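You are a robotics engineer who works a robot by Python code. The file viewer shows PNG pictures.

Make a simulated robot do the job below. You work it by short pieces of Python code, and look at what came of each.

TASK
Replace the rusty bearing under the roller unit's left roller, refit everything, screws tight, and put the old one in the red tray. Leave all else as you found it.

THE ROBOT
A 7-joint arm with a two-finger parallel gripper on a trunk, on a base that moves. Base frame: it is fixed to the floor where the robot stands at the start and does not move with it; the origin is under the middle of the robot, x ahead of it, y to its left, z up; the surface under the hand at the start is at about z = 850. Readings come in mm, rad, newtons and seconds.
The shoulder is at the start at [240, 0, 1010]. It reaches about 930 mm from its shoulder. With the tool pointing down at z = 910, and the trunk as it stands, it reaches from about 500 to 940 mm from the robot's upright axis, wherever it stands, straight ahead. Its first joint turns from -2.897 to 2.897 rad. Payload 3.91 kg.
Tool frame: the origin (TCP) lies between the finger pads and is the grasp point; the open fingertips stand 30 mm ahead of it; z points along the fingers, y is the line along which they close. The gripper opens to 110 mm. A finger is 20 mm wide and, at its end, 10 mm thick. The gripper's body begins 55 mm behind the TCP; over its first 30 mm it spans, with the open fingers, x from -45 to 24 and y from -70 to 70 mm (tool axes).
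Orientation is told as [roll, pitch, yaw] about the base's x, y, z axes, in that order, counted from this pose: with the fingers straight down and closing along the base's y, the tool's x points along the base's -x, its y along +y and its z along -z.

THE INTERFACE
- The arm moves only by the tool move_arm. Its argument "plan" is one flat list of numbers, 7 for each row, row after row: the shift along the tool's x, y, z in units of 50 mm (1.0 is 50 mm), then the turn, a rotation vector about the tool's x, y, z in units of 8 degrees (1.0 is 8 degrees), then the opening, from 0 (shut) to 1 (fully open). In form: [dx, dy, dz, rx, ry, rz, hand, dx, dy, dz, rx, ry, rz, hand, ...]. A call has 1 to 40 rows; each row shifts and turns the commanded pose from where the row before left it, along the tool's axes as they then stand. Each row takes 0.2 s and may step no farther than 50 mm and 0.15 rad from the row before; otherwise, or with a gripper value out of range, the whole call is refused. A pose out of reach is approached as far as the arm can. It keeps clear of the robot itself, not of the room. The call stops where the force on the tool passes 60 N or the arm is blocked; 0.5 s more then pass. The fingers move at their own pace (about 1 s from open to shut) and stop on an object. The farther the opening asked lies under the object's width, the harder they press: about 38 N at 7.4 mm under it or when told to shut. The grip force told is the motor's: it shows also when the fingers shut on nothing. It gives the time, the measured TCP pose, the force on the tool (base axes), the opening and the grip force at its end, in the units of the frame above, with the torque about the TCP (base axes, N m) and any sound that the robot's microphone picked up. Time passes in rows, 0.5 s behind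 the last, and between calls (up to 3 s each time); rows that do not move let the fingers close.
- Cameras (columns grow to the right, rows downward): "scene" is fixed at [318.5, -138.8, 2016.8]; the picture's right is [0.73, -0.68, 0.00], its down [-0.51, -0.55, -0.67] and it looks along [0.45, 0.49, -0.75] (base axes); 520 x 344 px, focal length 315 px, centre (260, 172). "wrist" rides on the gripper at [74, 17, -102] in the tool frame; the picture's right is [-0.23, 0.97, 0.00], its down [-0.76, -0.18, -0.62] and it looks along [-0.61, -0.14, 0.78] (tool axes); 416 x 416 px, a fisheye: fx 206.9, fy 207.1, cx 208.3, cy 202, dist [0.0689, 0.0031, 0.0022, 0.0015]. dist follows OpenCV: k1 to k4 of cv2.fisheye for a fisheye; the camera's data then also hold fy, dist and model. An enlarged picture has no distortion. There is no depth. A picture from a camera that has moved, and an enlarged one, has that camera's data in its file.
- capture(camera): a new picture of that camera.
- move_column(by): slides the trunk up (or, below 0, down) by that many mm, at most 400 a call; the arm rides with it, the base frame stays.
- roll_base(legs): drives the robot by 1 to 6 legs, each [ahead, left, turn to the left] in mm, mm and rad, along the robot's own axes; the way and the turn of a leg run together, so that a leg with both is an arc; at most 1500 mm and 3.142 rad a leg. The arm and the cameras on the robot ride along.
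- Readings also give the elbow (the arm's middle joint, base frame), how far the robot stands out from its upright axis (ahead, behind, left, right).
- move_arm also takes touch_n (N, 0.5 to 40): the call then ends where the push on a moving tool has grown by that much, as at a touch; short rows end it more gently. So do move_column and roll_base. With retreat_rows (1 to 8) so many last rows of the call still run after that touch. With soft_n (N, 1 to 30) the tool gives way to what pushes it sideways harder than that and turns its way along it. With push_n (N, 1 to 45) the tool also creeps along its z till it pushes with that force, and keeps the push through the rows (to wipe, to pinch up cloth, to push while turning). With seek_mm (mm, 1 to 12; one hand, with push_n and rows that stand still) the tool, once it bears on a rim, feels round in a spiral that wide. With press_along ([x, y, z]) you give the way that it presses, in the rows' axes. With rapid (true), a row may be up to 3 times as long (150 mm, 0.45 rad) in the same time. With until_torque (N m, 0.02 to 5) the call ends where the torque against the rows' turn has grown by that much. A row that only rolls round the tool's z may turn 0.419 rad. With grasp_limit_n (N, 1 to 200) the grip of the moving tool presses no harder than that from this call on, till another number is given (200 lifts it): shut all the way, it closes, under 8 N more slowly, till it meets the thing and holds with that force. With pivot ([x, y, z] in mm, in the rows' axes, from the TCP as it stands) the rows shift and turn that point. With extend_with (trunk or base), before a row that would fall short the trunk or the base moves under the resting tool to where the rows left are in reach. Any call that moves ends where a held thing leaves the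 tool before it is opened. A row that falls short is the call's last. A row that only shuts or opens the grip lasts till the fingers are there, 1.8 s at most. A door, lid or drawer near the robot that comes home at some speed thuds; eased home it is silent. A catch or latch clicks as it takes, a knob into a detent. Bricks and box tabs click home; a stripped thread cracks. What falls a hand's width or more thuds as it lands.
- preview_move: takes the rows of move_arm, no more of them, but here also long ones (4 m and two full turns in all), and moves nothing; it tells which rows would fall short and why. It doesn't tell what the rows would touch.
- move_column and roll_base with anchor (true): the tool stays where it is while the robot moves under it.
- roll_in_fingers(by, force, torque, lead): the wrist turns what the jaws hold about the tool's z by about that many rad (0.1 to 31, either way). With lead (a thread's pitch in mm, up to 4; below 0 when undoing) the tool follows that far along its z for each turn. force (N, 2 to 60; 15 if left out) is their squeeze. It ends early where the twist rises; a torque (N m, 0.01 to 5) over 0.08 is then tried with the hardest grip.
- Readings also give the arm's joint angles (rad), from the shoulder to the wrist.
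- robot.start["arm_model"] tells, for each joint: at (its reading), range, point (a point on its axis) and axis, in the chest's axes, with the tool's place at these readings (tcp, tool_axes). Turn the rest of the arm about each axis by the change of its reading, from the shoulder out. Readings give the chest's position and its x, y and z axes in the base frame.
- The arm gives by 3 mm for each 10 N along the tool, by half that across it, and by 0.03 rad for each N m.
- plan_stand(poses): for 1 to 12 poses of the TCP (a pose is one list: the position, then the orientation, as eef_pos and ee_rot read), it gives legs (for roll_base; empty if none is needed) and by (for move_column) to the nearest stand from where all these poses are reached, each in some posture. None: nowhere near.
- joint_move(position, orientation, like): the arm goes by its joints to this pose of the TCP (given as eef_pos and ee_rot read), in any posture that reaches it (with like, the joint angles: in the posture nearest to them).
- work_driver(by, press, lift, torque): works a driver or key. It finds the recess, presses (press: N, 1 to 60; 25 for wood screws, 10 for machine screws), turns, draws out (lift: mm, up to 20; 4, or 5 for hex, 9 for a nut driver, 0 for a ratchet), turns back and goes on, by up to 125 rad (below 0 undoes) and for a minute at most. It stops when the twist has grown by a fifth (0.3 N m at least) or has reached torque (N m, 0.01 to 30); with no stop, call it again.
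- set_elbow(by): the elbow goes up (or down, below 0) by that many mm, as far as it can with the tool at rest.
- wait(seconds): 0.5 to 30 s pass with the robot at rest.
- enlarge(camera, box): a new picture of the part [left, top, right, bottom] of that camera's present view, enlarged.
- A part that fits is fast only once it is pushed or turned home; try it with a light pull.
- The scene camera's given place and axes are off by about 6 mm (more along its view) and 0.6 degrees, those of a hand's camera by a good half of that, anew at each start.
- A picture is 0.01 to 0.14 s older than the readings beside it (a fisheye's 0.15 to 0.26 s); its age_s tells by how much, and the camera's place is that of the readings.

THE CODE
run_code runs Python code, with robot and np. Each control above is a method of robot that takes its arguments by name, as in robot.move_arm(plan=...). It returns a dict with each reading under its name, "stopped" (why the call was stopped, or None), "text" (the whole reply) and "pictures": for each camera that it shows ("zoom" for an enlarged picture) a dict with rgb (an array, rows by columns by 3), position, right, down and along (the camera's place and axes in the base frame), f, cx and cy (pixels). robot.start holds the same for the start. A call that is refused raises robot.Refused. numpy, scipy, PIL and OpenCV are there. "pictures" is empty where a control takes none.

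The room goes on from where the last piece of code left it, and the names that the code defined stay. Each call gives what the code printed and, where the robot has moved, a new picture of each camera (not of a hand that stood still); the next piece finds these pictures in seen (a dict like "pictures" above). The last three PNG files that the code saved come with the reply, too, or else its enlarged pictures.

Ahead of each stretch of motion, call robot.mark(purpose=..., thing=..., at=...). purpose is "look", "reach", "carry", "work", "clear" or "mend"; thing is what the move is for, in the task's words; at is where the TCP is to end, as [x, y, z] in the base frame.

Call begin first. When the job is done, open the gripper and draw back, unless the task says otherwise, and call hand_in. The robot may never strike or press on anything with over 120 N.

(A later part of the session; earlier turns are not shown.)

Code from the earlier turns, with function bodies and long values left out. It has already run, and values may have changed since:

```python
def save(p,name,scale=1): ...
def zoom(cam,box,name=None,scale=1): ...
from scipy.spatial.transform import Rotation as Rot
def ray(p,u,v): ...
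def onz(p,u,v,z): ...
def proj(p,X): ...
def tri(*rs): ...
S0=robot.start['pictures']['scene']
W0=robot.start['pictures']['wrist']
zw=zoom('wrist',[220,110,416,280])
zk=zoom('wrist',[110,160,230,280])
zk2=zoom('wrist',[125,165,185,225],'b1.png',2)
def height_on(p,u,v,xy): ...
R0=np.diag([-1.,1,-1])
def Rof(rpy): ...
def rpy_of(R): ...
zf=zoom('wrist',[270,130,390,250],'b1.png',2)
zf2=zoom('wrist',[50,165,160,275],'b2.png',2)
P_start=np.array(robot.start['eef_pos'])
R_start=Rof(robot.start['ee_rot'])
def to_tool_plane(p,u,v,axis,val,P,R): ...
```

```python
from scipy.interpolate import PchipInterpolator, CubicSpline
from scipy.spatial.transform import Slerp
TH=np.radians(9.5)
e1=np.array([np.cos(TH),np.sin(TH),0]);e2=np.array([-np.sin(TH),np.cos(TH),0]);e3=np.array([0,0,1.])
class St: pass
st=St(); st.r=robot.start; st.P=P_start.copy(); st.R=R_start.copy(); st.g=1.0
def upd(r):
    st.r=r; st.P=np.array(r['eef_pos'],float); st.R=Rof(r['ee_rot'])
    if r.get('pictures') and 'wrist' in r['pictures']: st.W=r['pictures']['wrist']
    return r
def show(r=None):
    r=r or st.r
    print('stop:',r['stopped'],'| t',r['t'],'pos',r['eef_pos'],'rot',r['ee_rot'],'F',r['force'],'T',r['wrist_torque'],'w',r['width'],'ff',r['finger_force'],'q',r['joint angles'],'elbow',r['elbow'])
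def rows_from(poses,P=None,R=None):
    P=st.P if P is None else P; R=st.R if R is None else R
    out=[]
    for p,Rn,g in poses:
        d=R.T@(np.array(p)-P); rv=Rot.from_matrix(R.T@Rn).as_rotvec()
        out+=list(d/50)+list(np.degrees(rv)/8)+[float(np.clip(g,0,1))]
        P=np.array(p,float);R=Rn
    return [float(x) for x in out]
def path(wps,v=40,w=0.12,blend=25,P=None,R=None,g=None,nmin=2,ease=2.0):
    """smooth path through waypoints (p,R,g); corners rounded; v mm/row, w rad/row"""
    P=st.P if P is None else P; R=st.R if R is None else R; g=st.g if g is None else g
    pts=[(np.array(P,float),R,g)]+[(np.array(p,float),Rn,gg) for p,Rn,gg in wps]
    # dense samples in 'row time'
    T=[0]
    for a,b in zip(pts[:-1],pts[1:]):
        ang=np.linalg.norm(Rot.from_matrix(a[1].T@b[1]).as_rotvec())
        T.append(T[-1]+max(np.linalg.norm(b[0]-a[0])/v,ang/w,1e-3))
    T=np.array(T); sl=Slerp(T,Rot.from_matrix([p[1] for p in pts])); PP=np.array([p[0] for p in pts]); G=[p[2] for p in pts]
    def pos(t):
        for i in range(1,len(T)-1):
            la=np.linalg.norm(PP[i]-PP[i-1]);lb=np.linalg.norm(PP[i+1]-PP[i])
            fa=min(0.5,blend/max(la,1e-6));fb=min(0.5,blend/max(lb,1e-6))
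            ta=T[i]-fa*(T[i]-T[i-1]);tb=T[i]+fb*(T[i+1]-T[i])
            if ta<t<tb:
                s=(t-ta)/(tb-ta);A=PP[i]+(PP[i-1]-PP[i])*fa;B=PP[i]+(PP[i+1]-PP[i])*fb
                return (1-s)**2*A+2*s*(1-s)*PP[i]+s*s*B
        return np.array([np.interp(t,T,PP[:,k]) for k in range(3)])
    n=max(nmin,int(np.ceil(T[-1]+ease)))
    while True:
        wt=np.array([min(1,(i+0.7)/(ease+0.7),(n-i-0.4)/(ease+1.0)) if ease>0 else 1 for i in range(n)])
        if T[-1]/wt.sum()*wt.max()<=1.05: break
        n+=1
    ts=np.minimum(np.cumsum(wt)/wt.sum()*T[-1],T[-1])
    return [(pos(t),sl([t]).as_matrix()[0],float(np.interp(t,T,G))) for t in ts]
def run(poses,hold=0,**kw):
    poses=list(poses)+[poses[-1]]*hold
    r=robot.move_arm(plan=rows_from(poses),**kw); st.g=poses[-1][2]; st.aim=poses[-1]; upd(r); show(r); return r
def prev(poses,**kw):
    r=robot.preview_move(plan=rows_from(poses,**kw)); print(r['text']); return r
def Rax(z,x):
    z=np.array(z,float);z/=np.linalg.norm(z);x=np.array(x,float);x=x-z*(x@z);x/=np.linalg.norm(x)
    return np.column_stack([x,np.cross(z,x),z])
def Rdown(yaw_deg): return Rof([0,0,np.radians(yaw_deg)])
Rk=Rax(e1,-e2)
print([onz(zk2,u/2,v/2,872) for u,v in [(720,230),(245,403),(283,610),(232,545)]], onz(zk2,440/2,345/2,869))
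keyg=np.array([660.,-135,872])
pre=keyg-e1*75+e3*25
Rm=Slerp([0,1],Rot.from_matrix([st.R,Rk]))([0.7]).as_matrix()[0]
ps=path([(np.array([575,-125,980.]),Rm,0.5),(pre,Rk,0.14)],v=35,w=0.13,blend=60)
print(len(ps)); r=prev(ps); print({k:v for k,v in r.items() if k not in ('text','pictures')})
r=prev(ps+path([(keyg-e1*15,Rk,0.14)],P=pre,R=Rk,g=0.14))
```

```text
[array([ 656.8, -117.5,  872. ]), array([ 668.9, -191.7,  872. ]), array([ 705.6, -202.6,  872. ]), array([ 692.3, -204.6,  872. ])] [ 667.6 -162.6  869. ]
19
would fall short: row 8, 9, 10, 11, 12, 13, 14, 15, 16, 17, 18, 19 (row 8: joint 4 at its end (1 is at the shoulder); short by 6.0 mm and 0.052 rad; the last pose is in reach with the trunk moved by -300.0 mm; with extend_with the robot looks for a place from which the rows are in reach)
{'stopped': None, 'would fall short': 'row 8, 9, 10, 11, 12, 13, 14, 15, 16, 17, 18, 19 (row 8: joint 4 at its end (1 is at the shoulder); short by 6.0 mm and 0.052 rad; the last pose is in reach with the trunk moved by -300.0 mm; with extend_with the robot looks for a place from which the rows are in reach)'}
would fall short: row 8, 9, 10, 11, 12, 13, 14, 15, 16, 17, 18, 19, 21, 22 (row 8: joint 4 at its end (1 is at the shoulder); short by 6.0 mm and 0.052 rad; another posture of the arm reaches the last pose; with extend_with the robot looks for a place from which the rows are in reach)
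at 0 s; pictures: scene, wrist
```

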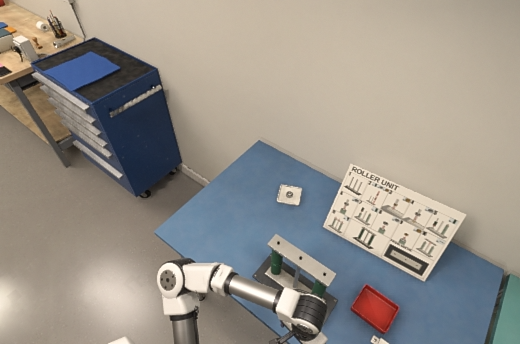

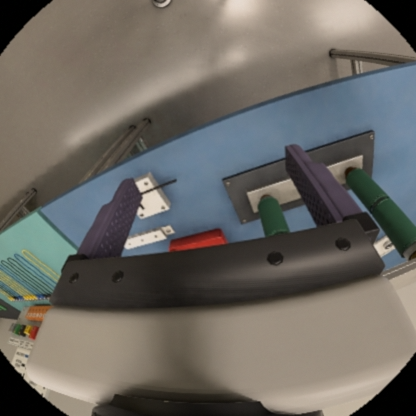

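```python
AM=robot.start['arm_model']
q0=np.array(AM['at']);QR=np.array(AM['range']);PT=np.array(AM['point']);AX=np.array(AM['axis']);AX/=np.linalg.norm(AX,axis=1)[:,None]
def fk(q,chest=None,head=0.0):
    R=np.eye(3);t=np.zeros(3);pts=[];axs=[]
    for i in range(7):
        pts.append(R@PT[i]+t);axs.append(R@AX[i])
        Ri=Rot.from_rotvec(AX[i]*(q[i]-q0[i])).as_matrix()
        t=R@(PT[i]-Ri@PT[i])+t;R=R@Ri
    p=R@np.array(AM['tcp'])+t;Rt=R@np.array(AM['tool_axes']).T
    H=Rot.from_euler('z',head).as_matrix();c=np.array(chest if chest is not None else st.r['chest position'])
    return H@p+c,H@Rt,np.array(pts)@H.T+c,np.array(axs)@H.T
def ik(p,R,q,chest=None,head=0.0,it=60,center=0.0):
    q=np.array(q,float)
    for k in range(it):
        pp,Rt,pts,axs=fk(q,chest,head)
        e=np.r_[(p-pp)/300,Rot.from_matrix(R@Rt.T).as_rotvec()]
        J=np.vstack([np.cross(axs,pp-pts).T/300,axs.T])
        Ji=J.T@np.linalg.inv(J@J.T+1e-4*np.eye(6))
        dq=Ji@e
        if center:
            m=QR.mean(1);h=(QR[:,1]-QR[:,0])/2;s=(q-m)/h
            dq+=(np.eye(7)-Ji@J)@(-center*s**5/h)
        n=np.abs(dq).max()
        if n>0.3:dq*=0.3/n
        q=np.clip(q+dq,QR[:,0],QR[:,1])
        if np.linalg.norm(e)<1e-4 and (not center or n<1e-3):break
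    pp,Rt,pts,axs=fk(q,chest,head)
    return q,np.linalg.norm(p-pp)+300*np.linalg.norm(Rot.from_matrix(R@Rt.T).as_rotvec()),pts
def follow(poses,q,chest=None,head=0.0,center=0.05):
    worst=0;mm=9
    for p,R,g in poses:
        q,e,pts=ik(p,R,q,chest,head,it=8,center=center);worst=max(worst,e);mm=min(mm,np.minimum(q-QR[:,0],QR[:,1]-q).min())
    return q,worst,mm,pts
np.set_printoptions(precision=2)
SL=np.array([709.5,196.7,0]);SM=np.array([723.8,111.8,0]);SR=np.array([737.5,26.5,0])
def Rtilt(tilt,yaw=9.5,flip=False):
    a=np.radians(tilt);y=np.radians(yaw);h=np.array([np.cos(y),np.sin(y),0])
    z=h*np.sin(a)-e3*np.cos(a); x=-h*np.cos(a)-e3*np.sin(a)
    return Rax(z,-x if flip else x)
seq=[('mid',np.array([575,-125,980.]),Rm),('pre',pre,Rk),('key',keyg-e1*15,Rk),('up',keyg-e1*25+e3*120,Rk),('scrR',SR+e3*1150+e2*50,Rdown(99.5)),('scrL',SL+e3*1150+e2*50,Rdown(99.5)),('scrL0',SL+e3*1120,Rdown(9.5)),('strip',np.array([810,-260,890.]),Rdown(9.5)),('topL',SL+e3*1150,Rtilt(70)),('lowL',SL+e3*890,Rtilt(70)),('topL',SL+e3*1150,Rtilt(70))]
for ch in ([140.4,0,1010],[140.4,0,1160],[40,0,1010],[40,0,1100],[40,0,1160],[-20,0,1060]):
    print('chest',ch);q=q0.copy();P=st.P+np.array(ch)-[140.4,0,1010];R=st.R
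    for n,p,Rn in seq:
        q,wv,mm,pts=follow(path([(p,Rn,0)],P=P,R=R,g=0,ease=0,v=50,w=0.2),q,ch);P=p;R=Rn
        print('  ',n,q,'err %.1f margin %.2f'%(wv,mm),'elbow',pts[3].round())
```

```text
chest [140.4, 0, 1010]
   mid [-1.05  1.93  1.3   2.57  2.38  1.53  0.06] err 214.8 margin 0.00 elbow [ 436.  273. 1145.]
   pre [-0.01  2.07  2.29  2.57  2.52  2.01 -1.18] err 210.7 margin 0.00 elbow [ 568.  -22. 1161.]
   key [ 0.05  2.16  2.53  2.48  2.57  2.01 -1.28] err 55.8 margin 0.00 elbow [ 554.  -35. 1187.]
   up [-0.46  2.16  1.85  2.57  2.62  2.01 -0.75] err 45.3 margin 0.00 elbow [ 528.  104. 1203.]
   scrR [-0.94  2.05  1.18  1.37  1.13  2.01  0.79] err 29.4 margin 0.00 elbow [ 450.  235. 1188.]
   scrL [-1.21  2.06  1.24  1.24  1.17  2.01  1.2 ] err 1.5 margin 0.00 elbow [ 382.  281. 1190.]
   scrL0 [-1.17  1.97  1.18  1.39  1.21  2.    2.59] err 0.1 margin 0.00 elbow [ 399.  287. 1164.]
   strip [-0.18  1.76  1.6   1.21  1.39  1.61  1.95] err 0.0 margin 0.05 elbow [ 595.   30. 1075.]
   topL [-1.6   1.65  0.96  2.21  2.04  1.17  2.25] err 0.0 margin 0.24 elbow [ 260.  358. 1058.]
   lowL [-1.76  1.19  1.59  2.4   2.76  0.97  2.2 ] err 0.0 margin 0.10 elbow [211. 335. 876.]
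   topL [-1.61  1.67  0.97  2.21  2.04  1.15  2.24] err 0.0 margin 0.16 elbow [ 256.  357. 1064.]
chest [140.4, 0, 1160]
   mid [-0.7   1.81  2.15  2.57  2.86  1.73 -0.23] err 232.9 margin 0.00 elbow [ 530.  206. 1227.]
   pre [ 0.37  1.79  2.57  2.35  2.41  2.01 -1.6 ] err 183.3 margin 0.00 elbow [ 567. -148. 1210.]
   key [ 0.14  1.73  2.57  2.21  2.73  2.01 -1.36] err 173.3 margin 0.00 elbow [ 594.  -71. 1188.]
   up [ 0.12  2.08  2.57  2.46  2.56  2.01 -1.34] err 113.1 margin 0.00 elbow [ 565.  -58. 1309.]
   scrR [-1.07  1.96  1.41  1.69  1.16  1.68  0.73] err 22.3 margin 0.00 elbow [ 431.  273. 1302.]
   scrL [-1.33  1.89  1.37  1.58  1.25  1.76  1.09] err 0.0 margin 0.23 elbow [ 356.  322. 1278.]
   scrL0 [-1.26  1.78  1.33  1.67  1.33  1.78  2.51] err 0.0 margin 0.23 elbow [ 381.  323. 1242.]
   strip [-0.18  1.53  1.69  1.23  1.57  1.45  1.93] err 0.0 margin 0.27 elbow [ 600.   31. 1140.]
   topL [-1.73  1.63  1.4   2.39  2.47  0.92  1.95] err 0.0 margin 0.17 elbow [ 217.  360. 1188.]
   lowL [-2.04  0.68  1.9   2.23  2.86  0.76  2.64] err 49.1 margin 0.00 elbow [171. 209. 873.]
   topL [-1.58  1.13  1.15  2.39  2.46  1.26  2.41] err 10.1 margin 0.00 elbow [ 270.  332. 1018.]
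chest [40, 0, 1010]
   mid [-0.96  1.76  1.43  2.57  2.53  1.42  0.31] err 3.8 margin 0.00 elbow [ 371.  268. 1084.]
   pre [-0.31  1.98  2.18  2.41  2.86  2.01 -0.81] err 33.7 margin 0.00 elbow [ 471.   77. 1135.]
   key [-0.27  2.03  2.33  2.25  2.86  1.84 -0.9 ] err 9.5 margin 0.00 elbow [ 469.   63. 1146.]
   up [-0.52  2.15  1.92  2.36  2.76  1.77 -0.64] err 0.0 margin 0.02 elbow [ 423.  125. 1197.]
   scrR [-0.61  2.07  1.39  0.83  1.29  2.01  1.07] err 9.3 margin 0.00 elbow [ 417.  150. 1188.]
   scrL [-0.8   2.09  1.48  0.67  1.3   2.01  1.45] err 6.5 margin 0.00 elbow [ 383.  199. 1190.]
   scrL0 [-0.83  2.01  1.37  0.89  1.32  1.99  2.82] err 2.6 margin 0.00 elbow [ 383.  215. 1171.]
   strip [0.26 1.7  1.63 0.21 1.48 1.68 2.5 ] err 0.3 margin 0.06 elbow [ 476. -128. 1053.]
   topL [-1.39  1.74  1.12  1.94  2.13  1.06  2.24] err 0.0 margin 0.25 elbow [ 233.  341. 1086.]
   lowL [-1.48  1.3   1.56  2.11  2.78  0.91  2.07] err 0.0 margin 0.08 elbow [208. 342. 915.]
   topL [-1.4   1.76  1.13  1.94  2.13  1.05  2.23] err 0.0 margin 0.19 elbow [ 231.  341. 1091.]
chest [40, 0, 1100]
   mid [-0.93  1.56  1.72  2.57  2.86  1.46  0.31] err 30.3 margin 0.00 elbow [ 383.  268. 1090.]
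   pre [-0.08  1.89  2.49  2.28  2.85  2.01 -1.07] err 96.5 margin 0.00 elbow [ 491.    8. 1186.]
   key [-0.07  1.89  2.57  2.11  2.86  1.88 -1.1 ] err 8.4 margin 0.00 elbow [ 492.    6. 1184.]
   up [-0.24  2.15  2.32  2.3   2.78  1.82 -0.95] err 0.0 margin 0.01 elbow [ 452.   51. 1276.]
   scrR [-0.74  1.99  1.47  1.13  1.23  1.83  0.95] err 0.0 margin 0.01 elbow [ 405.  196. 1250.]
   scrL [-0.96  1.96  1.46  1.01  1.29  1.87  1.29] err 0.0 margin 0.14 elbow [ 358.  252. 1241.]
   scrL0 [-0.94  1.88  1.38  1.15  1.36  1.86  2.71] err 0.0 margin 0.14 elbow [ 370.  255. 1215.]
   strip [0.16 1.58 1.63 0.42 1.51 1.55 2.39] err 0.0 margin 0.18 elbow [ 490.  -92. 1100.]
   topL [-1.45  1.7   1.32  2.06  2.33  0.94  2.06] err 0.0 margin 0.33 elbow [ 216.  350. 1154.]
   lowL [-1.52  1.08  1.67  2.04  2.86  0.83  2.14] err 54.5 margin 0.00 elbow [191. 313. 926.]
   topL [-1.4   1.53  1.21  2.06  2.36  1.07  2.21] err 8.3 margin 0.00 elbow [ 234.  349. 1098.]
chest [40, 0, 1160]
   mid [-0.91  1.52  1.93  2.54  2.86  1.44  0.23] err 109.8 margin 0.00 elbow [ 386.  263. 1128.]
   pre [ 0.    1.76  2.57  2.16  2.86  2.01 -1.16] err 161.0 margin 0.00 elbow [ 499.  -20. 1200.]
   key [-0.03  1.74  2.57  1.99  2.86  1.9  -1.14] err 46.0 margin 0.00 elbow [ 500.  -10. 1192.]
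   up [-0.14  2.02  2.47  2.23  2.83  1.87 -1.04] err 20.5 margin 0.00 elbow [ 476.   24. 1292.]
   scrR [-0.79  1.96  1.57  1.25  1.2   1.7   0.92] err 0.0 margin 0.01 elbow [ 399.  212. 1298.]
   scrL [-1.02  1.91  1.53  1.15  1.27  1.75  1.24] err 0.0 margin 0.22 elbow [ 348.  270. 1282.]
   scrL0 [-0.98  1.81  1.45  1.25  1.37  1.76  2.67] err 0.0 margin 0.25 elbow [ 363.  270. 1251.]
   strip [0.2  1.49 1.65 0.34 1.52 1.47 2.44] err 0.0 margin 0.28 elbow [ 484. -106. 1129.]
   topL [-1.47  1.68  1.47  2.1   2.5   0.88  1.93] err 0.0 margin 0.36 elbow [ 211.  352. 1203.]
   lowL [-1.58  0.79  1.64  1.97  2.86  0.76  2.4 ] err 76.8 margin 0.00 elbow [173. 254. 904.]
   topL [-1.37  1.25  1.2   2.1   2.53  1.14  2.35] err 38.4 margin 0.00 elbow [ 243.  331. 1058.]
chest [-20, 0, 1060]
   mid [-0.92  1.59  1.58  2.41  2.73  1.34  0.42] err 0.0 margin 0.12 elbow [ 327.  264. 1065.]
   pre [-0.21  1.97  2.38  2.2   2.86  1.87 -0.93] err 89.8 margin 0.00 elbow [ 420.   47. 1175.]
   key [-0.14  1.97  2.52  2.02  2.86  1.7  -1.01] err 12.1 margin 0.00 elbow [ 422.   27. 1174.]
   up [-0.36  2.16  2.19  2.17  2.81  1.64 -0.79] err 0.0 margin 0.01 elbow [ 381.   84. 1242.]
   scrR [-0.37  2.01  1.57  0.46  1.37  1.96  1.27] err 0.0 margin 0.02 elbow [ 397.   85. 1212.]
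   scrL [-0.56  2.    1.58  0.33  1.41  1.97  1.6 ] err 9.8 margin 0.03 elbow [ 376.  144. 1209.]
   scrL0 [-0.61  1.95  1.51  0.57  1.41  1.92  2.98] err 5.3 margin 0.03 elbow [ 373.  162. 1196.]
   strip [0.16 1.64 1.62 0.33 1.5  1.61 2.48] err 55.4 margin 0.12 elbow [ 429.  -93. 1082.]
   topL [-1.3   1.76  1.3   1.83  2.24  0.92  2.15] err 14.4 margin 0.29 elbow [ 208.  329. 1138.]
   lowL [-1.33  1.28  1.62  1.89  2.86  0.81  2.  ] err 14.3 margin 0.00 elbow [196. 326. 954.]
   topL [-1.29  1.74  1.29  1.83  2.25  0.94  2.17] err 0.0 margin 0.07 elbow [ 210.  330. 1130.]
at 0 s; pictures: none, as the robot has not moved
```

```python
rng=np.random.default_rng(0)
def margin(q): return np.minimum(q-QR[:,0],QR[:,1]-q).min()
def sols(p,R,chest,head=0.0,n=25):
    out=[]
    for k in range(n):
        q=rng.uniform(QR[:,0]*0.8,QR[:,1]*0.8); q[3]=rng.uniform(1,2.3); q[0]=rng.uniform(-1.5,1.5)
        q,e,pts=ik(p,R,q,chest,head,it=50,center=0.3)
        q,e,pts=ik(p,R,q,chest,head,it=10)
        if e<0.5 and not any(np.abs(q-o[0]).max()<0.3 for o in out): out.append((q,margin(q),pts[3]))
    return sorted(out,key=lambda o:-o[1])
import time;t0=time.time()
for ch in ([140.4,0,1010],[140.4,0,1100],[40,0,1010],[40,0,1100],[40,0,900],[60,150,1010],[60,150,1100]):
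    print(ch)
    for nm,p in (('pre',pre),('key',keyg-e1*15)):
        for q,m,el in sols(p,Rk,ch,n=16)[:4]: print('   ',nm,q,'m %.2f'%m,el.round())
print(time.time()-t0)
```

```text
[140.4, 0, 1010]
    key [ 1.47 -0.2  -0.71  2.48  1.03 -1.21 -2.32] m 0.08 [259.  49. 652.]
    key [ 1.02 -0.16 -0.3   2.48  1.04 -1.13 -2.27] m 0.08 [237.  25. 649.]
    key [ 2.    1.38 -2.02  2.48 -0.73 -0.4   0.28] m 0.08 [ 124. -332.  927.]
    key [ 2.21  0.93 -1.93  2.48  0.5  -0.33 -1.19] m 0.08 [ 100. -246.  785.]
[140.4, 0, 1100]
    pre [ 1.22 -0.39 -0.25  2.46 -1.86  1.25  0.53] m 0.11 [212. 103. 755.]
    pre [ 0.56 -0.4   0.27  2.46  1.34 -1.01 -2.54] m 0.11 [144.  49. 755.]
    pre [-0.07 -0.56  0.72  2.46  1.4  -0.69 -2.45] m 0.11 [ 74. -35. 780.]
    pre [-0.01 -0.53  0.68  2.46 -1.75  0.73  0.68] m 0.11 [ 82. -23. 776.]
    key [ 1.92  1.35 -2.25  2.33 -1.24 -0.52  0.65] m 0.24 [ 147. -335. 1000.]
    key [ 2.21  0.99 -2.17  2.33 -0.55 -0.12 -0.27] m 0.24 [  90. -250.  886.]
    key [ 2.32  0.87 -2.17  2.33  0.63 -0.13 -1.51] m 0.24 [  84. -212.  852.]
    key [ 0.11 -0.35  0.48  2.33  1.24 -0.77 -2.49] m 0.24 [145.  -6. 751.]
[40, 0, 1010]
    pre [ 0.89  0.01 -0.25  2.41  0.95 -1.09 -2.14] m 0.16 [171. -24. 650.]
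    pre [ 2.06  0.7  -1.69  2.41  0.78 -0.54 -1.52] m 0.16 [  65. -218.  731.]
    pre [ 0.12  0.01  0.52  2.41  0.95 -1.1  -2.14] m 0.16 [173. -22. 650.]
    pre [ 0.36  0.01  0.28  2.41 -2.2   1.1   1.  ] m 0.16 [172. -23. 650.]
    key [ 1.55  0.14 -1.09  2.25  0.87 -0.87 -2.07] m 0.32 [172. -67. 656.]
    key [ 0.57  0.07 -0.06  2.25  0.87 -0.96 -2.16] m 0.32 [192. -31. 653.]
    key [ 1.55  0.14 -1.09  2.25 -2.27  0.87  1.07] m 0.32 [173. -66. 656.]
    key [ 0.93  0.08 -0.43  2.25 -2.27  0.94  1.  ] m 0.32 [187. -39. 653.]
[40, 0, 1100]
    pre [ 1.19 -0.18 -0.5   2.28  1.09 -1.02 -2.49] m 0.29 [143.  38. 740.]
    pre [ 2.07  0.94 -2.01  2.28 -0.01 -0.18 -0.74] m 0.29 [  32. -263.  877.]
    pre [ 2.2   0.73 -1.98  2.28  0.82 -0.29 -1.7 ] m 0.29 [  31. -204.  822.]
    pre [ 0.3  -0.17  0.31  2.28 -2.03  0.89  0.74] m 0.29 [112.  -2. 739.]
    key [ 1.35 -0.09 -0.79  2.11  1.05 -0.87 -2.5 ] m 0.45 [162.  14. 739.]
    key [ 0.92 -0.07 -0.38  2.11  1.05 -0.83 -2.47] m 0.45 [155.   2. 739.]
    key [ 1.84  0.91 -1.94  2.11 -0.4  -0.21 -0.35] m 0.45 [  97. -276.  870.]
    key [ 1.91  0.78 -1.9   2.11  0.2  -0.2  -1.04] m 0.45 [  90. -243.  837.]
[40, 0, 900]
    pre [ 1.87  1.58 -1.58  2.47 -0.03 -0.43  0.03] m 0.10 [  66. -354.  901.]
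    pre [ 1.87  1.36 -1.51  2.47  0.34 -0.46 -0.46] m 0.10 [  70. -348.  828.]
    pre [ 1.69  0.71 -1.17  2.47 -2.3   0.87  1.77] m 0.10 [ 143. -247.  636.]
    pre [ 0.33  0.34  0.32  2.47  0.81 -1.41 -1.89] m 0.10 [280. -61. 572.]
    key [ 1.13  0.41 -0.67  2.33  0.76 -1.04 -1.71] m 0.24 [ 232. -142.  580.]
    key [ 1.67  1.61 -1.67  2.33 -0.23 -0.5   0.21] m 0.24 [ 138. -362.  910.]
    key [ 0.07  0.36  0.49  2.33  0.71 -1.3  -2.01] m 0.24 [296. -27. 575.]
    key [ 1.62  1.93 -1.83  2.33  2.57  0.63 -2.37] m 0.24 [ 159. -342. 1017.]
[60, 150, 1010]
    pre [ 1.32  0.26 -0.38  2.11  1.3  -1.19 -2.29] m 0.45 [203.  35. 670.]
    pre [ 2.07  1.33 -1.75  2.11 -0.05  0.1  -0.26] m 0.45 [  23. -172.  917.]
    pre [ 1.7   0.33 -0.82  2.11 -1.78  1.06  0.89] m 0.45 [167.   8. 678.]
    pre [ 1.24  0.25 -0.3   2.11 -1.85  1.21  0.85] m 0.45 [209.  39. 669.]
    key [ 1.46  0.33 -0.7   1.99  1.28 -0.97 -2.31] m 0.57 [199.  12. 678.]
    key [ 1.85  1.46 -1.87  1.99 -1.71 -0.22  1.48] m 0.57 [  93. -202.  960.]
    key [ 1.9   1.28 -1.76  1.99  0.58  0.06 -0.92] m 0.57 [  83. -186.  900.]
    key [ 0.87  0.26 -0.02  1.99 -1.94  1.15  0.77] m 0.57 [243.  53. 671.]
[60, 150, 1100]
    pre [ 0.29  0.13  0.74  2.   -1.85  1.29  0.55] m 0.57 [224. 106. 747.]
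    pre [ 2.01  1.37 -2.    2.    0.95  0.3  -1.34] m 0.56 [  42. -181. 1014.]
    pre [-0.93 -0.64  1.53  2.   -1.41  0.6   0.6 ] m 0.52 [ 62. -42. 810.]
    pre [-0.95 -0.41  1.7   2.    1.57 -0.82 -2.52] m 0.49 [104.  10. 771.]
    key [ 1.98  0.83 -1.68  1.87 -1.13  0.3   0.41] m 0.70 [  88. -104.  853.]
    key [ 1.54  0.2  -0.78  1.87 -1.76  0.95  0.54] m 0.70 [188.  55. 752.]
    key [ 1.13  0.15 -0.31  1.87 -1.81  1.03  0.52] m 0.70 [208.  74. 749.]
    key [ 0.37  0.17  0.53  1.87 -1.88  1.15  0.49] m 0.70 [238. 101. 750.]
2.524613618850708
at 0 s; pictures: none, as the robot has not moved
```

```python
def best_in_branch(p,R,ch,head=0.0,seeds=None):
    best=None
    for s in seeds or ([-1.2,1.5,1.2,2.1,2.4,1.3,0.5],[-1.0,1.9,1.6,2.1,2.4,1.6,0],[-1.3,1.0,1.2,2.1,2.6,1.3,1]):
        q,e,pts=ik(p,R,s,ch,head,it=60,center=0.3);q,e,pts=ik(p,R,q,ch,head,it=10)
        if e<0.5 and q[5]>0 and q[4]>0 and q[2]>0 and (best is None or margin(q)>best[1]): best=(q,margin(q),pts[3])
    return best
for cx in (140,60,0):
  for cy in (0,-100,-200):
    for cz in (710,810,910,1010):
        b=[best_in_branch(p,Rk,[cx,cy,cz]) for p in (keyg-e1*60+e3*15,keyg-e1*15)]
        if all(b): print((cx,cy,cz),b[1][0],'m %.2f %.2f'%(b[0][1],b[1][1]),b[1][2].round())
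```

```text
(60, 0, 710) [-0.71  1.95  1.23  2.27  2.64  1.79  0.  ] m 0.12 0.21 [433. 190. 853.]
(60, 0, 810) [-0.68  1.95  1.52  2.37  2.78  1.82 -0.24] m 0.08 0.09 [442. 183. 944.]
(60, -100, 710) [-1.03  1.84  1.12  2.38  2.64  1.6   0.1 ] m 0.11 0.19 [364. 178. 819.]
(60, -200, 710) [-1.28  1.63  1.04  2.4   2.63  1.38  0.31] m 0.08 0.17 [292. 134. 751.]
(0, 0, 710) [-0.68  1.91  1.29  2.11  2.71  1.66  0.05] m 0.22 0.15 [383. 184. 840.]
(0, 0, 810) [-0.66  1.9   1.56  2.2   2.84  1.68 -0.18] m 0.09 0.02 [389. 182. 928.]
(0, -100, 710) [-0.96  1.81  1.2   2.21  2.72  1.5   0.14] m 0.23 0.15 [327. 165. 807.]
(0, -200, 710) [-1.19  1.66  1.12  2.23  2.7   1.29  0.31] m 0.23 0.16 [263. 120. 756.]
at 0 s; pictures: none, as the robot has not moved
```

```python
def family(p,R,ch,q,head=0.0,step=0.25,n=14):
    out=[]
    q,e,pts=ik(p,R,q,ch,head,it=80)
    if e>0.5: return out
    for sg in (1,-1):
        qq=q.copy();prevn=None
        for k in range(n):
            pp,Rt,pts,axs=fk(qq,ch,head);J=np.vstack([np.cross(axs,pp-pts).T/300,axs.T]);nv=np.linalg.svd(J)[2][-1]
            if prevn is None: nv*=sg*np.sign(nv[1])
            elif nv@prevn<0: nv=-nv
            prevn=nv
            qq,e,pts=ik(p,R,qq+nv*step,ch,head,it=20)
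            if e>0.5 or margin(qq)<0.01:break
            out.append((qq.copy(),margin(qq),pts[3].copy()))
    return sorted(out,key=lambda o:o[0][1])
for ch in ([40,0,1010],[40,-100,1010],[40,-100,1100],[40,0,1100]):
    print(ch)
    for q,m,el in family(keyg-e1*15,Rk,ch,[-1.0,1.2,1.8,2.2,0.2,-1.4,-2.6])[::2]: print('   ',q,'m %.2f'%m,el.round())
```

```text
[40, 0, 1010]
    [ 0.47  0.07  0.05  2.25  0.87 -0.97 -2.17] m 0.32 [193. -29. 653.]
    [ 0.29  0.07  0.23  2.25  0.87 -0.98 -2.18] m 0.32 [195. -25. 653.]
    [ 0.12  0.08  0.41  2.25  0.87 -0.99 -2.19] m 0.32 [197. -21. 653.]
    [-0.23  0.09  0.77  2.25  0.87 -1.01 -2.22] m 0.32 [203. -11. 654.]
    [-0.55  0.15  1.13  2.25  0.86 -1.07 -2.27] m 0.32 [216.   9. 656.]
    [-0.78  0.33  1.44  2.25  0.83 -1.21 -2.4 ] m 0.32 [251.  60. 671.]
    [-0.81  0.64  1.61  2.25  0.74 -1.43 -2.63] m 0.32 [314. 131. 721.]
[40, -100, 1010]
    [-2.24  0.03  2.48  2.36  0.55 -0.85 -1.98] m 0.08 [167. -99. 649.]
    [-1.89  0.05  2.13  2.36  0.56 -0.86 -2.  ] m 0.21 [169. -93. 650.]
    [-1.54  0.11  1.82  2.36  0.58 -0.9  -2.08] m 0.21 [175. -69. 651.]
    [-1.33  0.35  1.72  2.36  0.62 -1.04 -2.32] m 0.21 [202.   8. 670.]
    [-1.22  0.68  1.76  2.36  0.61 -1.23 -2.62] m 0.21 [248.  96. 726.]
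[40, -100, 1100]
    [-2.11  0.23  2.44  2.21  0.81 -0.72 -2.41] m 0.13 [131. -41. 743.]
    [-1.76  0.34  2.17  2.21  0.84 -0.83 -2.55] m 0.35 [150.   5. 754.]
    [-1.46  0.56  2.03  2.21  0.84 -1.02 -2.76] m 0.24 [191.  73. 787.]
[40, 0, 1100]
    [-1.96  0.08  2.51  2.11  1.05 -0.85 -2.49] m 0.06 [159.   9. 739.]
    [-1.6   0.12  2.17  2.11  1.04 -0.9  -2.52] m 0.39 [169.  24. 740.]
    [-1.25  0.24  1.91  2.11  1.01 -1.01 -2.61] m 0.39 [195.  61. 748.]
    [-1.02  0.52  1.85  2.11  0.93 -1.25 -2.79] m 0.21 [258. 126. 782.]
at 0 s; pictures: none, as the robot has not moved
```

```python
for cx in (80,50,20):
  for cy in (0,-50):
    for cz in (620,680,720,760):
        b=[best_in_branch(p,Rk,[cx,cy,cz]) for p in (keyg-e1*65+e3*15,keyg-e1*15)]
        if all(b): print((cx,cy,cz),b[0][0],b[1][0],'m %.2f %.2f'%(b[0][1],b[1][1]),b[1][2].round())
for cx in (80,50,20):
    for cz in (1070,1120,1160):
        for nm,p,R in (('L',SL+e3*1155+e2*50,Rdown(99.5)),('R',SR+e3*1155+e2*50,Rdown(99.5)),('strip',np.array([810,-300,890.]),Rdown(9.5))):
            b=best_in_branch(p,R,[cx,0,cz],seeds=[[-0.9,1.9,1.4,1.1,1.2,1.8,1]])
            print((cx,cz),nm,b and (b[0],round(b[1],2)))
```

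```text
(80, 0, 620) [-0.69  2.08  0.92  2.21  2.4   1.91  0.14] [-0.69  2.    1.01  2.16  2.51  1.82  0.18] m 0.09 0.16 [445. 180. 787.]
(80, 0, 680) [-0.71  2.06  1.04  2.33  2.43  1.92 -0.  ] [-0.71  1.98  1.13  2.27  2.57  1.83  0.05] m 0.09 0.18 [446. 189. 836.]
(80, 0, 720) [-0.71  2.05  1.14  2.4   2.48  1.94 -0.1 ] [-0.72  1.97  1.23  2.33  2.61  1.83 -0.05] m 0.07 0.17 [447. 190. 872.]
(80, 0, 760) [-0.69  2.04  1.25  2.46  2.53  1.96 -0.19] [-0.71  1.97  1.34  2.38  2.67  1.85 -0.14] m 0.05 0.16 [452. 189. 906.]
(80, -50, 620) [-0.87  2.03  0.84  2.28  2.36  1.82  0.18] [-0.85  1.95  0.94  2.22  2.48  1.74  0.22] m 0.14 0.21 [417. 176. 774.]
(80, -50, 680) [-0.89  2.    0.96  2.41  2.42  1.84  0.05] [-0.88  1.92  1.07  2.33  2.56  1.74  0.09] m 0.16 0.23 [416. 186. 820.]
(80, -50, 720) [-0.9   1.99  1.06  2.48  2.48  1.84 -0.05] [-0.89  1.92  1.17  2.4   2.62  1.74 -0.  ] m 0.09 0.17 [415. 189. 856.]
(80, -50, 760) [-0.88  1.98  1.18  2.54  2.56  1.87 -0.14] [-0.89  1.91  1.29  2.45  2.7   1.76 -0.09] m 0.02 0.12 [419. 189. 889.]
(50, 0, 620) [-0.67  2.04  0.96  2.15  2.47  1.86  0.19] [-0.67  1.97  1.04  2.09  2.56  1.76  0.22] m 0.13 0.19 [424. 177. 776.]
(50, 0, 680) [-0.7   2.02  1.08  2.27  2.5   1.87  0.04] [-0.7   1.95  1.17  2.2   2.62  1.77  0.08] m 0.14 0.22 [424. 187. 825.]
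(50, 0, 720) [-0.7   2.01  1.18  2.34  2.55  1.88 -0.05] [-0.71  1.95  1.27  2.26  2.66  1.77 -0.02] m 0.13 0.20 [424. 190. 861.]
(50, 0, 760) [-0.69  2.    1.29  2.4   2.6   1.9  -0.14] [-0.7   1.94  1.37  2.3   2.72  1.78 -0.11] m 0.11 0.15 [427. 189. 896.]
(50, -50, 620) [-0.83  1.99  0.89  2.22  2.43  1.78  0.22] [-0.82  1.92  0.98  2.15  2.54  1.69  0.25] m 0.17 0.24 [398. 171. 763.]
(50, -50, 680) [-0.86  1.96  1.01  2.34  2.5   1.79  0.09] [-0.86  1.91  1.11  2.26  2.6   1.68  0.11] m 0.20 0.26 [393. 182. 814.]
(50, -50, 720) [-0.88  1.95  1.11  2.41  2.55  1.79 -0.01] [-0.87  1.89  1.21  2.32  2.67  1.69  0.03] m 0.15 0.19 [394. 186. 846.]
(50, -50, 760) [-0.87  1.94  1.22  2.47  2.63  1.81 -0.09] [-0.87  1.88  1.32  2.37  2.74  1.7  -0.06] m 0.10 0.12 [396. 187. 879.]
(20, 0, 620) [-0.65  2.    1.    2.09  2.53  1.81  0.22] [-0.64  1.95  1.08  2.02  2.61  1.7   0.24] m 0.16 0.22 [402. 172. 767.]
(20, 0, 680) [-0.68  1.98  1.12  2.21  2.57  1.82  0.09] [-0.68  1.93  1.21  2.12  2.65  1.7   0.1 ] m 0.19 0.21 [399. 184. 819.]
(20, 0, 720) [-0.69  1.97  1.22  2.27  2.61  1.82 -0.01] [-0.69  1.92  1.3   2.18  2.7   1.7   0.01] m 0.19 0.16 [400. 187. 853.]
(20, 0, 760) [-0.69  1.97  1.32  2.32  2.66  1.83 -0.1 ] [-0.69  1.92  1.4   2.22  2.75  1.71 -0.08] m 0.18 0.11 [402. 188. 888.]
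(20, -50, 620) [-0.8   1.96  0.94  2.15  2.49  1.73  0.25] [-0.78  1.9   1.02  2.07  2.58  1.63  0.28] m 0.20 0.26 [378. 165. 755.]
(20, -50, 680) [-0.84  1.93  1.06  2.27  2.56  1.74  0.13] [-0.83  1.89  1.15  2.18  2.65  1.62  0.14] m 0.24 0.21 [372. 177. 805.]
(20, -50, 720) [-0.85  1.92  1.16  2.34  2.61  1.74  0.03] [-0.84  1.87  1.25  2.24  2.71  1.63  0.05] m 0.23 0.15 [372. 182. 838.]
(20, -50, 760) [-0.85  1.91  1.26  2.39  2.68  1.75 -0.05] [-0.85  1.86  1.35  2.29  2.78  1.63 -0.03] m 0.17 0.09 [373. 184. 872.]
(80, 1070) L (array([-1.07,  2.  ,  1.37,  1.13,  1.24,  1.92,  1.24]), np.float64(0.09))
(80, 1070) R (array([-0.83,  2.01,  1.34,  1.25,  1.21,  1.91,  0.88]), np.float64(0.1))
(80, 1070) strip (array([0.08, 1.63, 1.62, 0.72, 1.5 , 1.58, 2.17]), np.float64(0.43))
(80, 1120) L (array([-1.12,  1.94,  1.4 ,  1.25,  1.27,  1.84,  1.19]), np.float64(0.17))
(80, 1120) R (array([-0.87,  1.94,  1.38,  1.36,  1.23,  1.83,  0.84]), np.float64(0.18))
(80, 1120) strip (array([0.08, 1.56, 1.64, 0.72, 1.53, 1.52, 2.17]), np.float64(0.49))
(80, 1160) L (array([-1.14,  1.88,  1.43,  1.33,  1.29,  1.78,  1.17]), np.float64(0.23))
(80, 1160) R (array([-0.9 ,  1.9 ,  1.41,  1.43,  1.27,  1.77,  0.81]), np.float64(0.24))
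(80, 1160) strip (array([0.1 , 1.5 , 1.65, 0.7 , 1.55, 1.46, 2.18]), np.float64(0.54))
(50, 1070) L (array([-0.96,  2.  ,  1.42,  0.97,  1.28,  1.93,  1.31]), np.float64(0.08))
(50, 1070) R (array([-0.74,  2.01,  1.4 ,  1.09,  1.24,  1.91,  0.96]), np.float64(0.09))
(50, 1070) strip None
(50, 1120) L (array([-1.01,  1.93,  1.44,  1.11,  1.3 ,  1.85,  1.25]), np.float64(0.16))
(50, 1120) R (array([-0.79,  1.94,  1.42,  1.21,  1.26,  1.83,  0.91]), np.float64(0.17))
(50, 1120) strip None
(50, 1160) L (array([-1.05,  1.88,  1.46,  1.19,  1.32,  1.79,  1.22]), np.float64(0.22))
(50, 1160) R (array([-0.81,  1.9 ,  1.45,  1.29,  1.29,  1.77,  0.88]), np.float64(0.24))
(50, 1160) strip None
(20, 1070) L (array([-0.82,  2.  ,  1.48,  0.76,  1.33,  1.94,  1.4 ]), np.float64(0.07))
(20, 1070) R (array([-0.62,  2.01,  1.46,  0.9 ,  1.28,  1.92,  1.05]), np.float64(0.08))
(20, 1070) strip None
(20, 1120) L (array([-0.9 ,  1.93,  1.48,  0.93,  1.33,  1.86,  1.32]), np.float64(0.15))
(20, 1120) R (array([-0.69,  1.94,  1.47,  1.04,  1.29,  1.84,  0.99]), np.float64(0.17))
(20, 1120) strip None
(20, 1160) L (array([-0.94,  1.88,  1.49,  1.02,  1.34,  1.8 ,  1.28]), np.float64(0.21))
(20, 1160) R (array([-0.72,  1.89,  1.49,  1.13,  1.31,  1.78,  0.95]), np.float64(0.23))
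(20, 1160) strip None
at 0 s; pictures: none, as the robot has not moved
```

```python
pre=keyg-e1*70+e3*14
robot.mark(purpose='reach',thing='hex key',at=[float(x) for x in pre])
r=upd(robot.roll_base(legs=[[-77,-29,0]]));show(r);print(r['robot x, y, heading'],r['chest position'])
DZ=st.r['chest position'][2]-690
ps=path([(pre+e3*DZ,Rk,0.16)],v=35,w=0.135)
print(len(ps));prev(ps)
print(follow(ps,np.array(r['joint angles']),r['chest position'])[:3])
```

```text
stop: None | t 1.3 pos [476.9, -66.9, 1075.0] rot [-0.001, 0.001, 0.0] F [0.1, 0.0, 0.1] T [-0.02, -0.01, 0.01] w 110.3 ff 0.1 q [-1.143, 2.025, 0.984, 2.112, 0.869, 1.772, 1.96] elbow [318.4, 245.5, 1185.2]
[-75.4, -25.7, -0.002] [63.6, -28.0, 1010.8]
19
every row is in reach
(array([-0.84,  2.07,  1.05,  2.37,  2.43,  1.82, -0.04]), np.float64(0.004357904330057807), np.float64(0.08726270420126792))
at 1 s; pictures: scene, wrist
```

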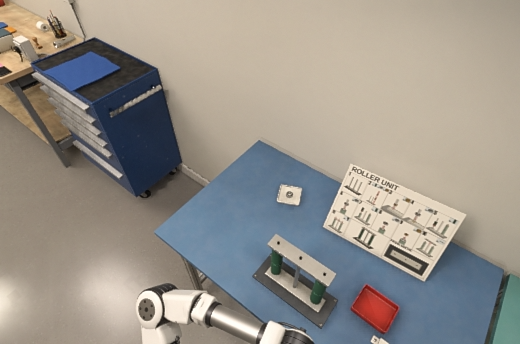

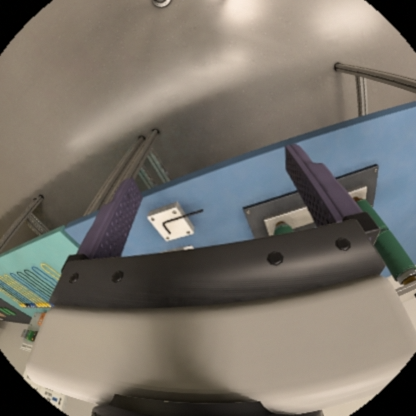

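```python
S1=seen['scene']
zk3=zoom('wrist',[140,190,210,260],'b1.png',2)
zu2=zoom('scene',[245,228,345,332],'b2.png',2)
zu3=zoom('scene',[285,265,345,330],'b3.png',2)
```

```text
at 1 s; pictures: b1.png, b2.png, b3.png
```

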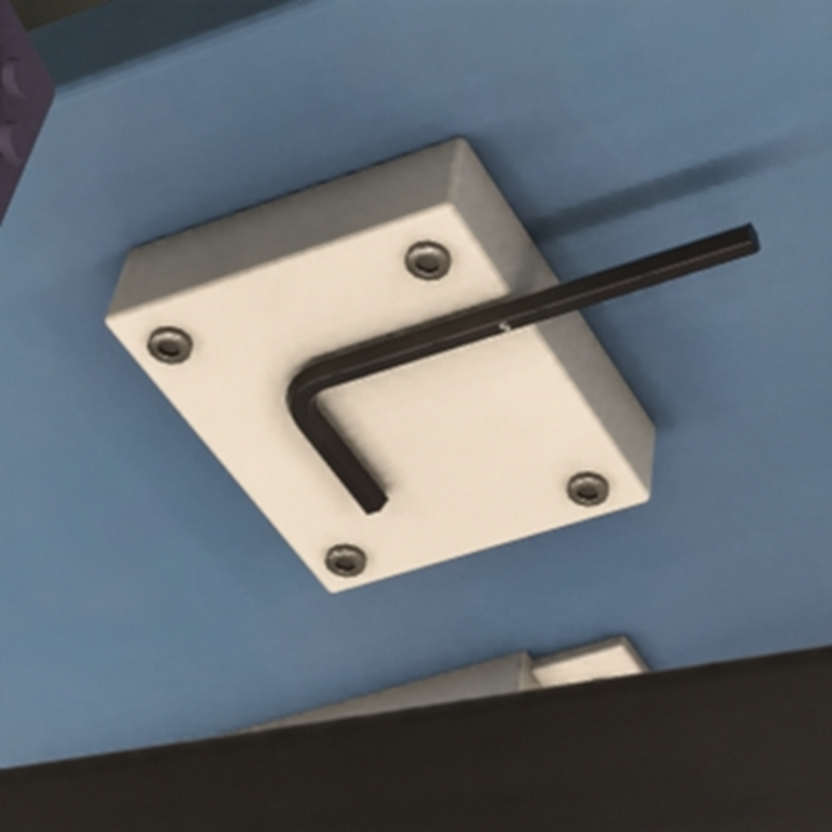

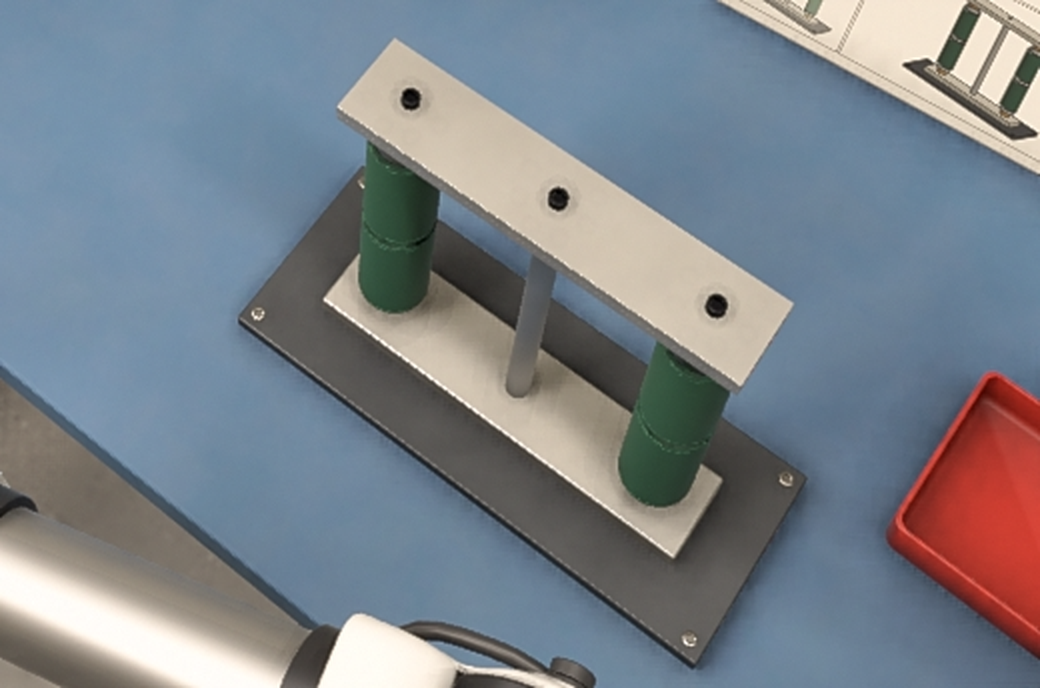

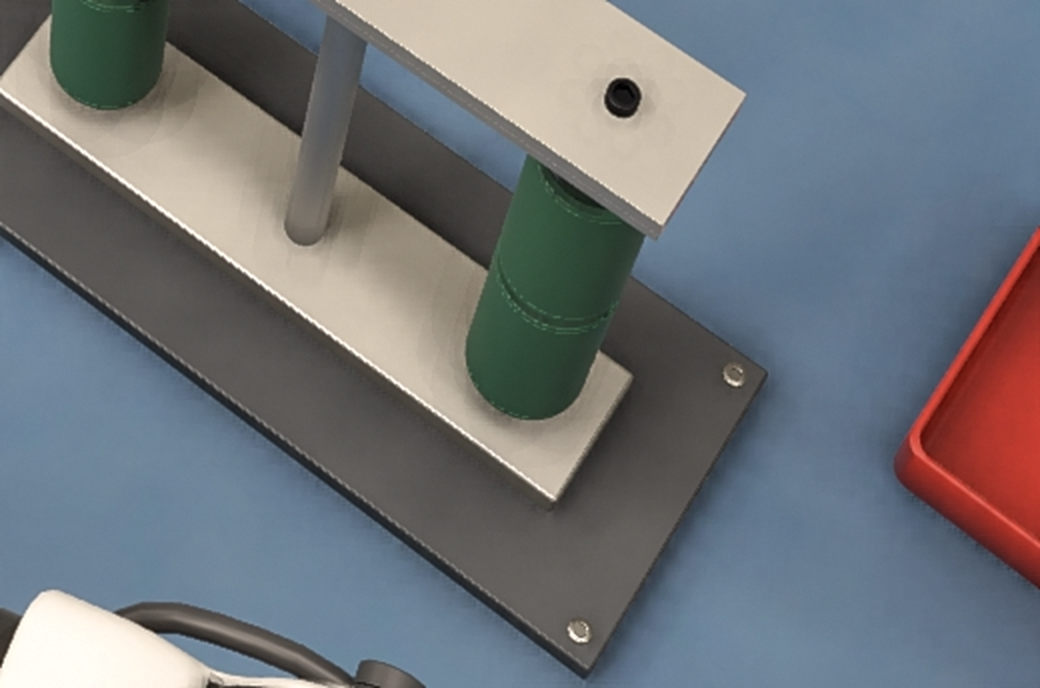

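```python
def T2(pa,a,pb,b): return tri(ray(pa,a[0]/2,a[1]/2),ray(pb,b[0]/2,b[1]/2))
for n,a,b in [('topNL',(330,187),(450,204)),('botNL',(358,118),(463,138)),('topFL',(626,604),(648,498)),('topFR',(240,736),(332,593)),('keyend',(721,230),(754,238)),('five',(410,355),(505,327)),('tip',(283,608),(377,503))]:
    print(n,T2(zk2,a,zk3,b))
print('bend',onz(zk3,298/2,385/2,872))
r=run(ps)
```

```text
topNL (array([ 637.11, -164.41,  875.43]), [0.43, 0.43])
botNL (array([ 636.29, -163.99,  858.94]), [0.26, 0.26])
topFL (array([ 713.55, -151.15,  875.9 ]), [0.56, 0.56])
topFR (array([ 725.49, -218.15,  875.78]), [0.65, 0.65])
keyend (array([ 652.81, -115.51,  879.34]), [0.48, 0.48])
five (array([ 660.79, -161.68,  881.68]), [0.41, 0.41])
tip (array([ 702.32, -200.39,  876.71]), [0.73, 0.73])
bend [ 674.74 -206.89  872.  ]
stop: None | t 5.9 pos [591.1, -146.5, 1206.9] rot [-1.57, -0.003, 1.742] F [0.8, 0.4, -0.5] T [0.0, 0.01, 0.0] w 21.9 ff 0.1 q [-0.843, 2.073, 1.051, 2.37, 2.426, 1.819, -0.04] elbow [388.3, 178.4, 1200.5]
at 6 s; pictures: scene, wrist
```

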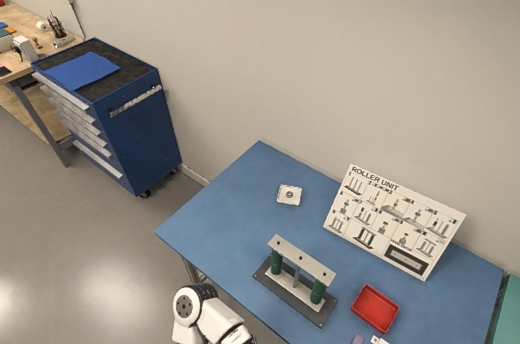

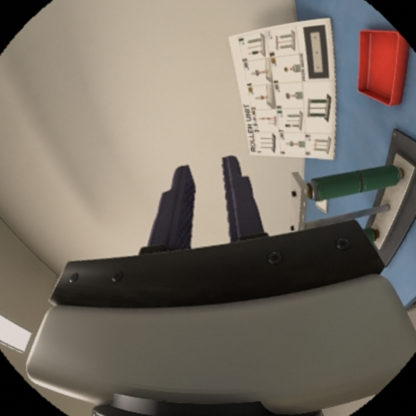

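```python
W2=st.W
zs1=zoom('wrist',[280,150,416,250],'b1.png',2)
zs2=zoom('wrist',[285,165,335,215],'b2.png',2)
zfin=zoom('wrist',[150,145,270,265],'b3.png',2)
P2,R2=st.P.copy(),st.R.copy()
r=upd(robot.move_column(by=-305));show(r);print(r['chest position'])
```

```text
Traceback (most recent call last):
  File "code20", line 2, in <module>
    W2=st.W
       ^^^^
AttributeError: 'St' object has no attribute 'W'
at 6 s; pictures: none, as the robot has not moved
```

```python
W2=seen['wrist']
zs1=zoom('wrist',[280,150,416,250],'b1.png',2)
zs2=zoom('wrist',[285,165,335,215],'b2.png',2)
zfin=zoom('wrist',[150,145,270,265],'b3.png',2)
P2,R2=st.P.copy(),st.R.copy()
r=upd(robot.move_column(by=-305));show(r);print(r['chest position'])
```

```text
stop: None | t 9.9 pos [590.7, -145.5, 902.0] rot [-1.572, -0.003, 1.742] F [0.0, -0.5, -0.4] T [0.0, 0.01, -0.01] w 18.0 ff 0.1 q [-0.843, 2.073, 1.049, 2.368, 2.426, 1.817, -0.038] elbow [390.1, 180.8, 894.3]
[63.7, -27.8, 705.4]
at 10 s; pictures: scene, wrist, b1.png, b2.png, b3.png
```

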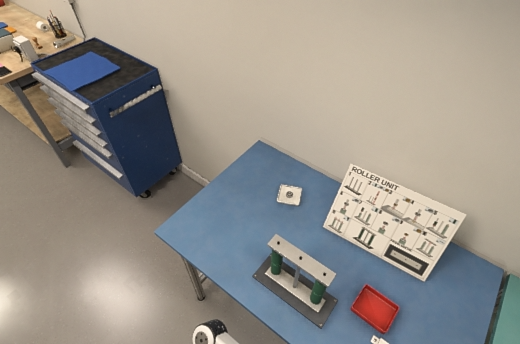

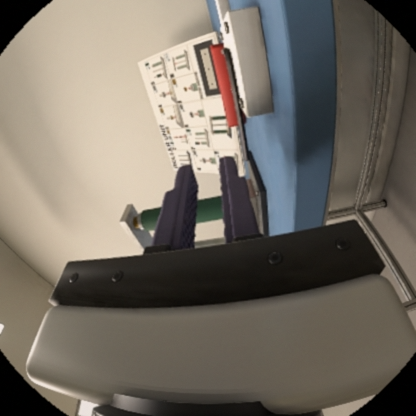

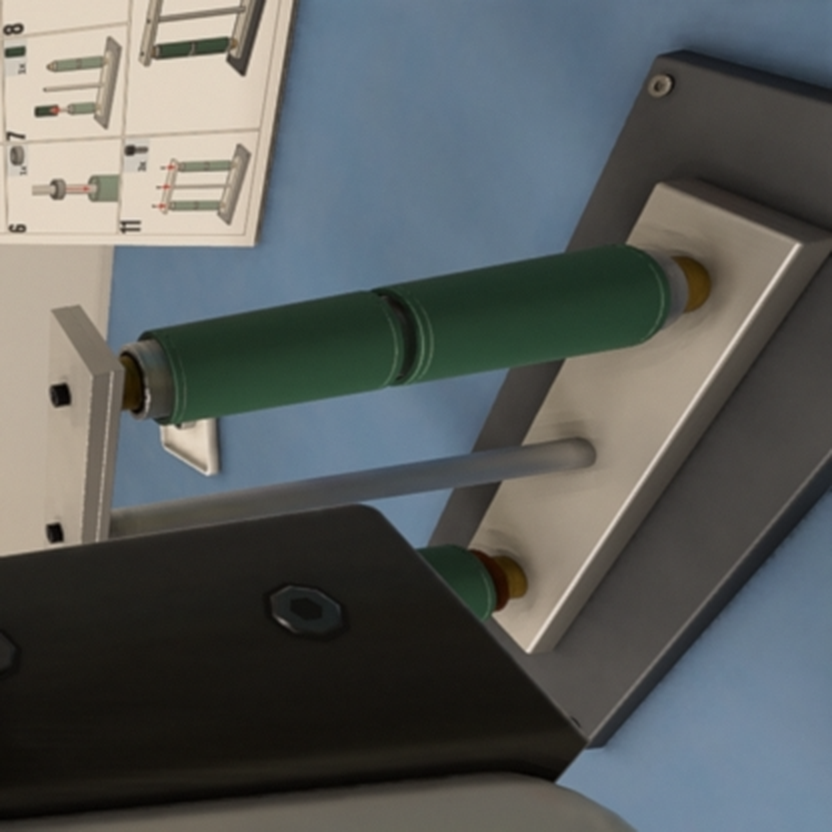

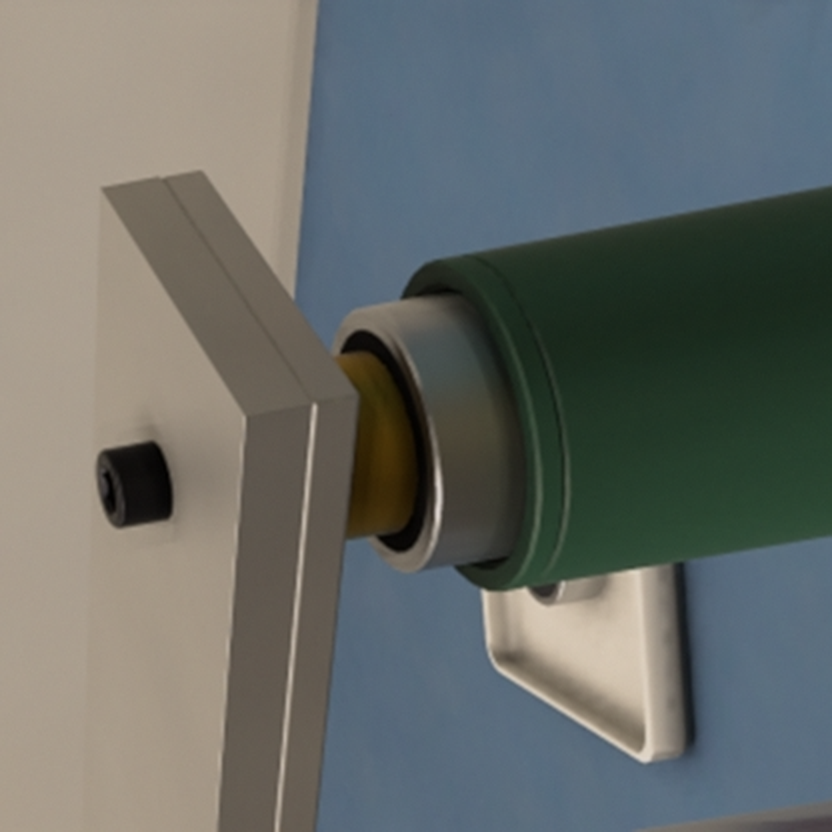

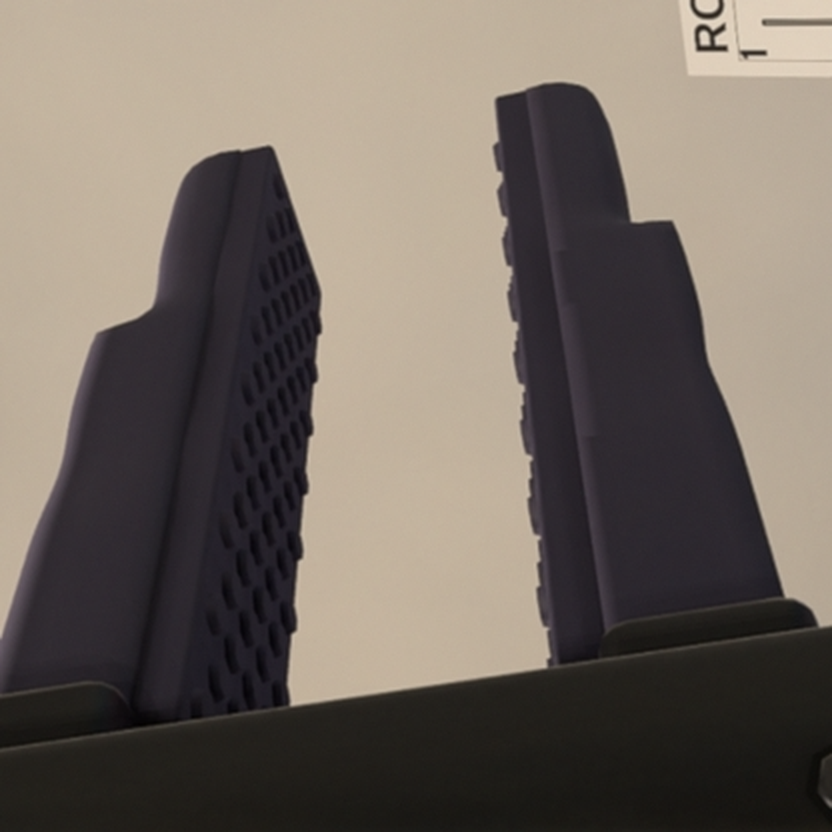

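```python
W3=seen['wrist'];P3,R3=st.P.copy(),st.R.copy()
zk4=zoom('wrist',[195,0,325,170],'b1.png',2)
zb=zoom('wrist',[112,195,172,255],'b2.png',2)
zk5=zoom('wrist',[205,70,285,160],'b3.png',2)
```

```text
at 10 s; pictures: b1.png, b2.png, b3.png
```

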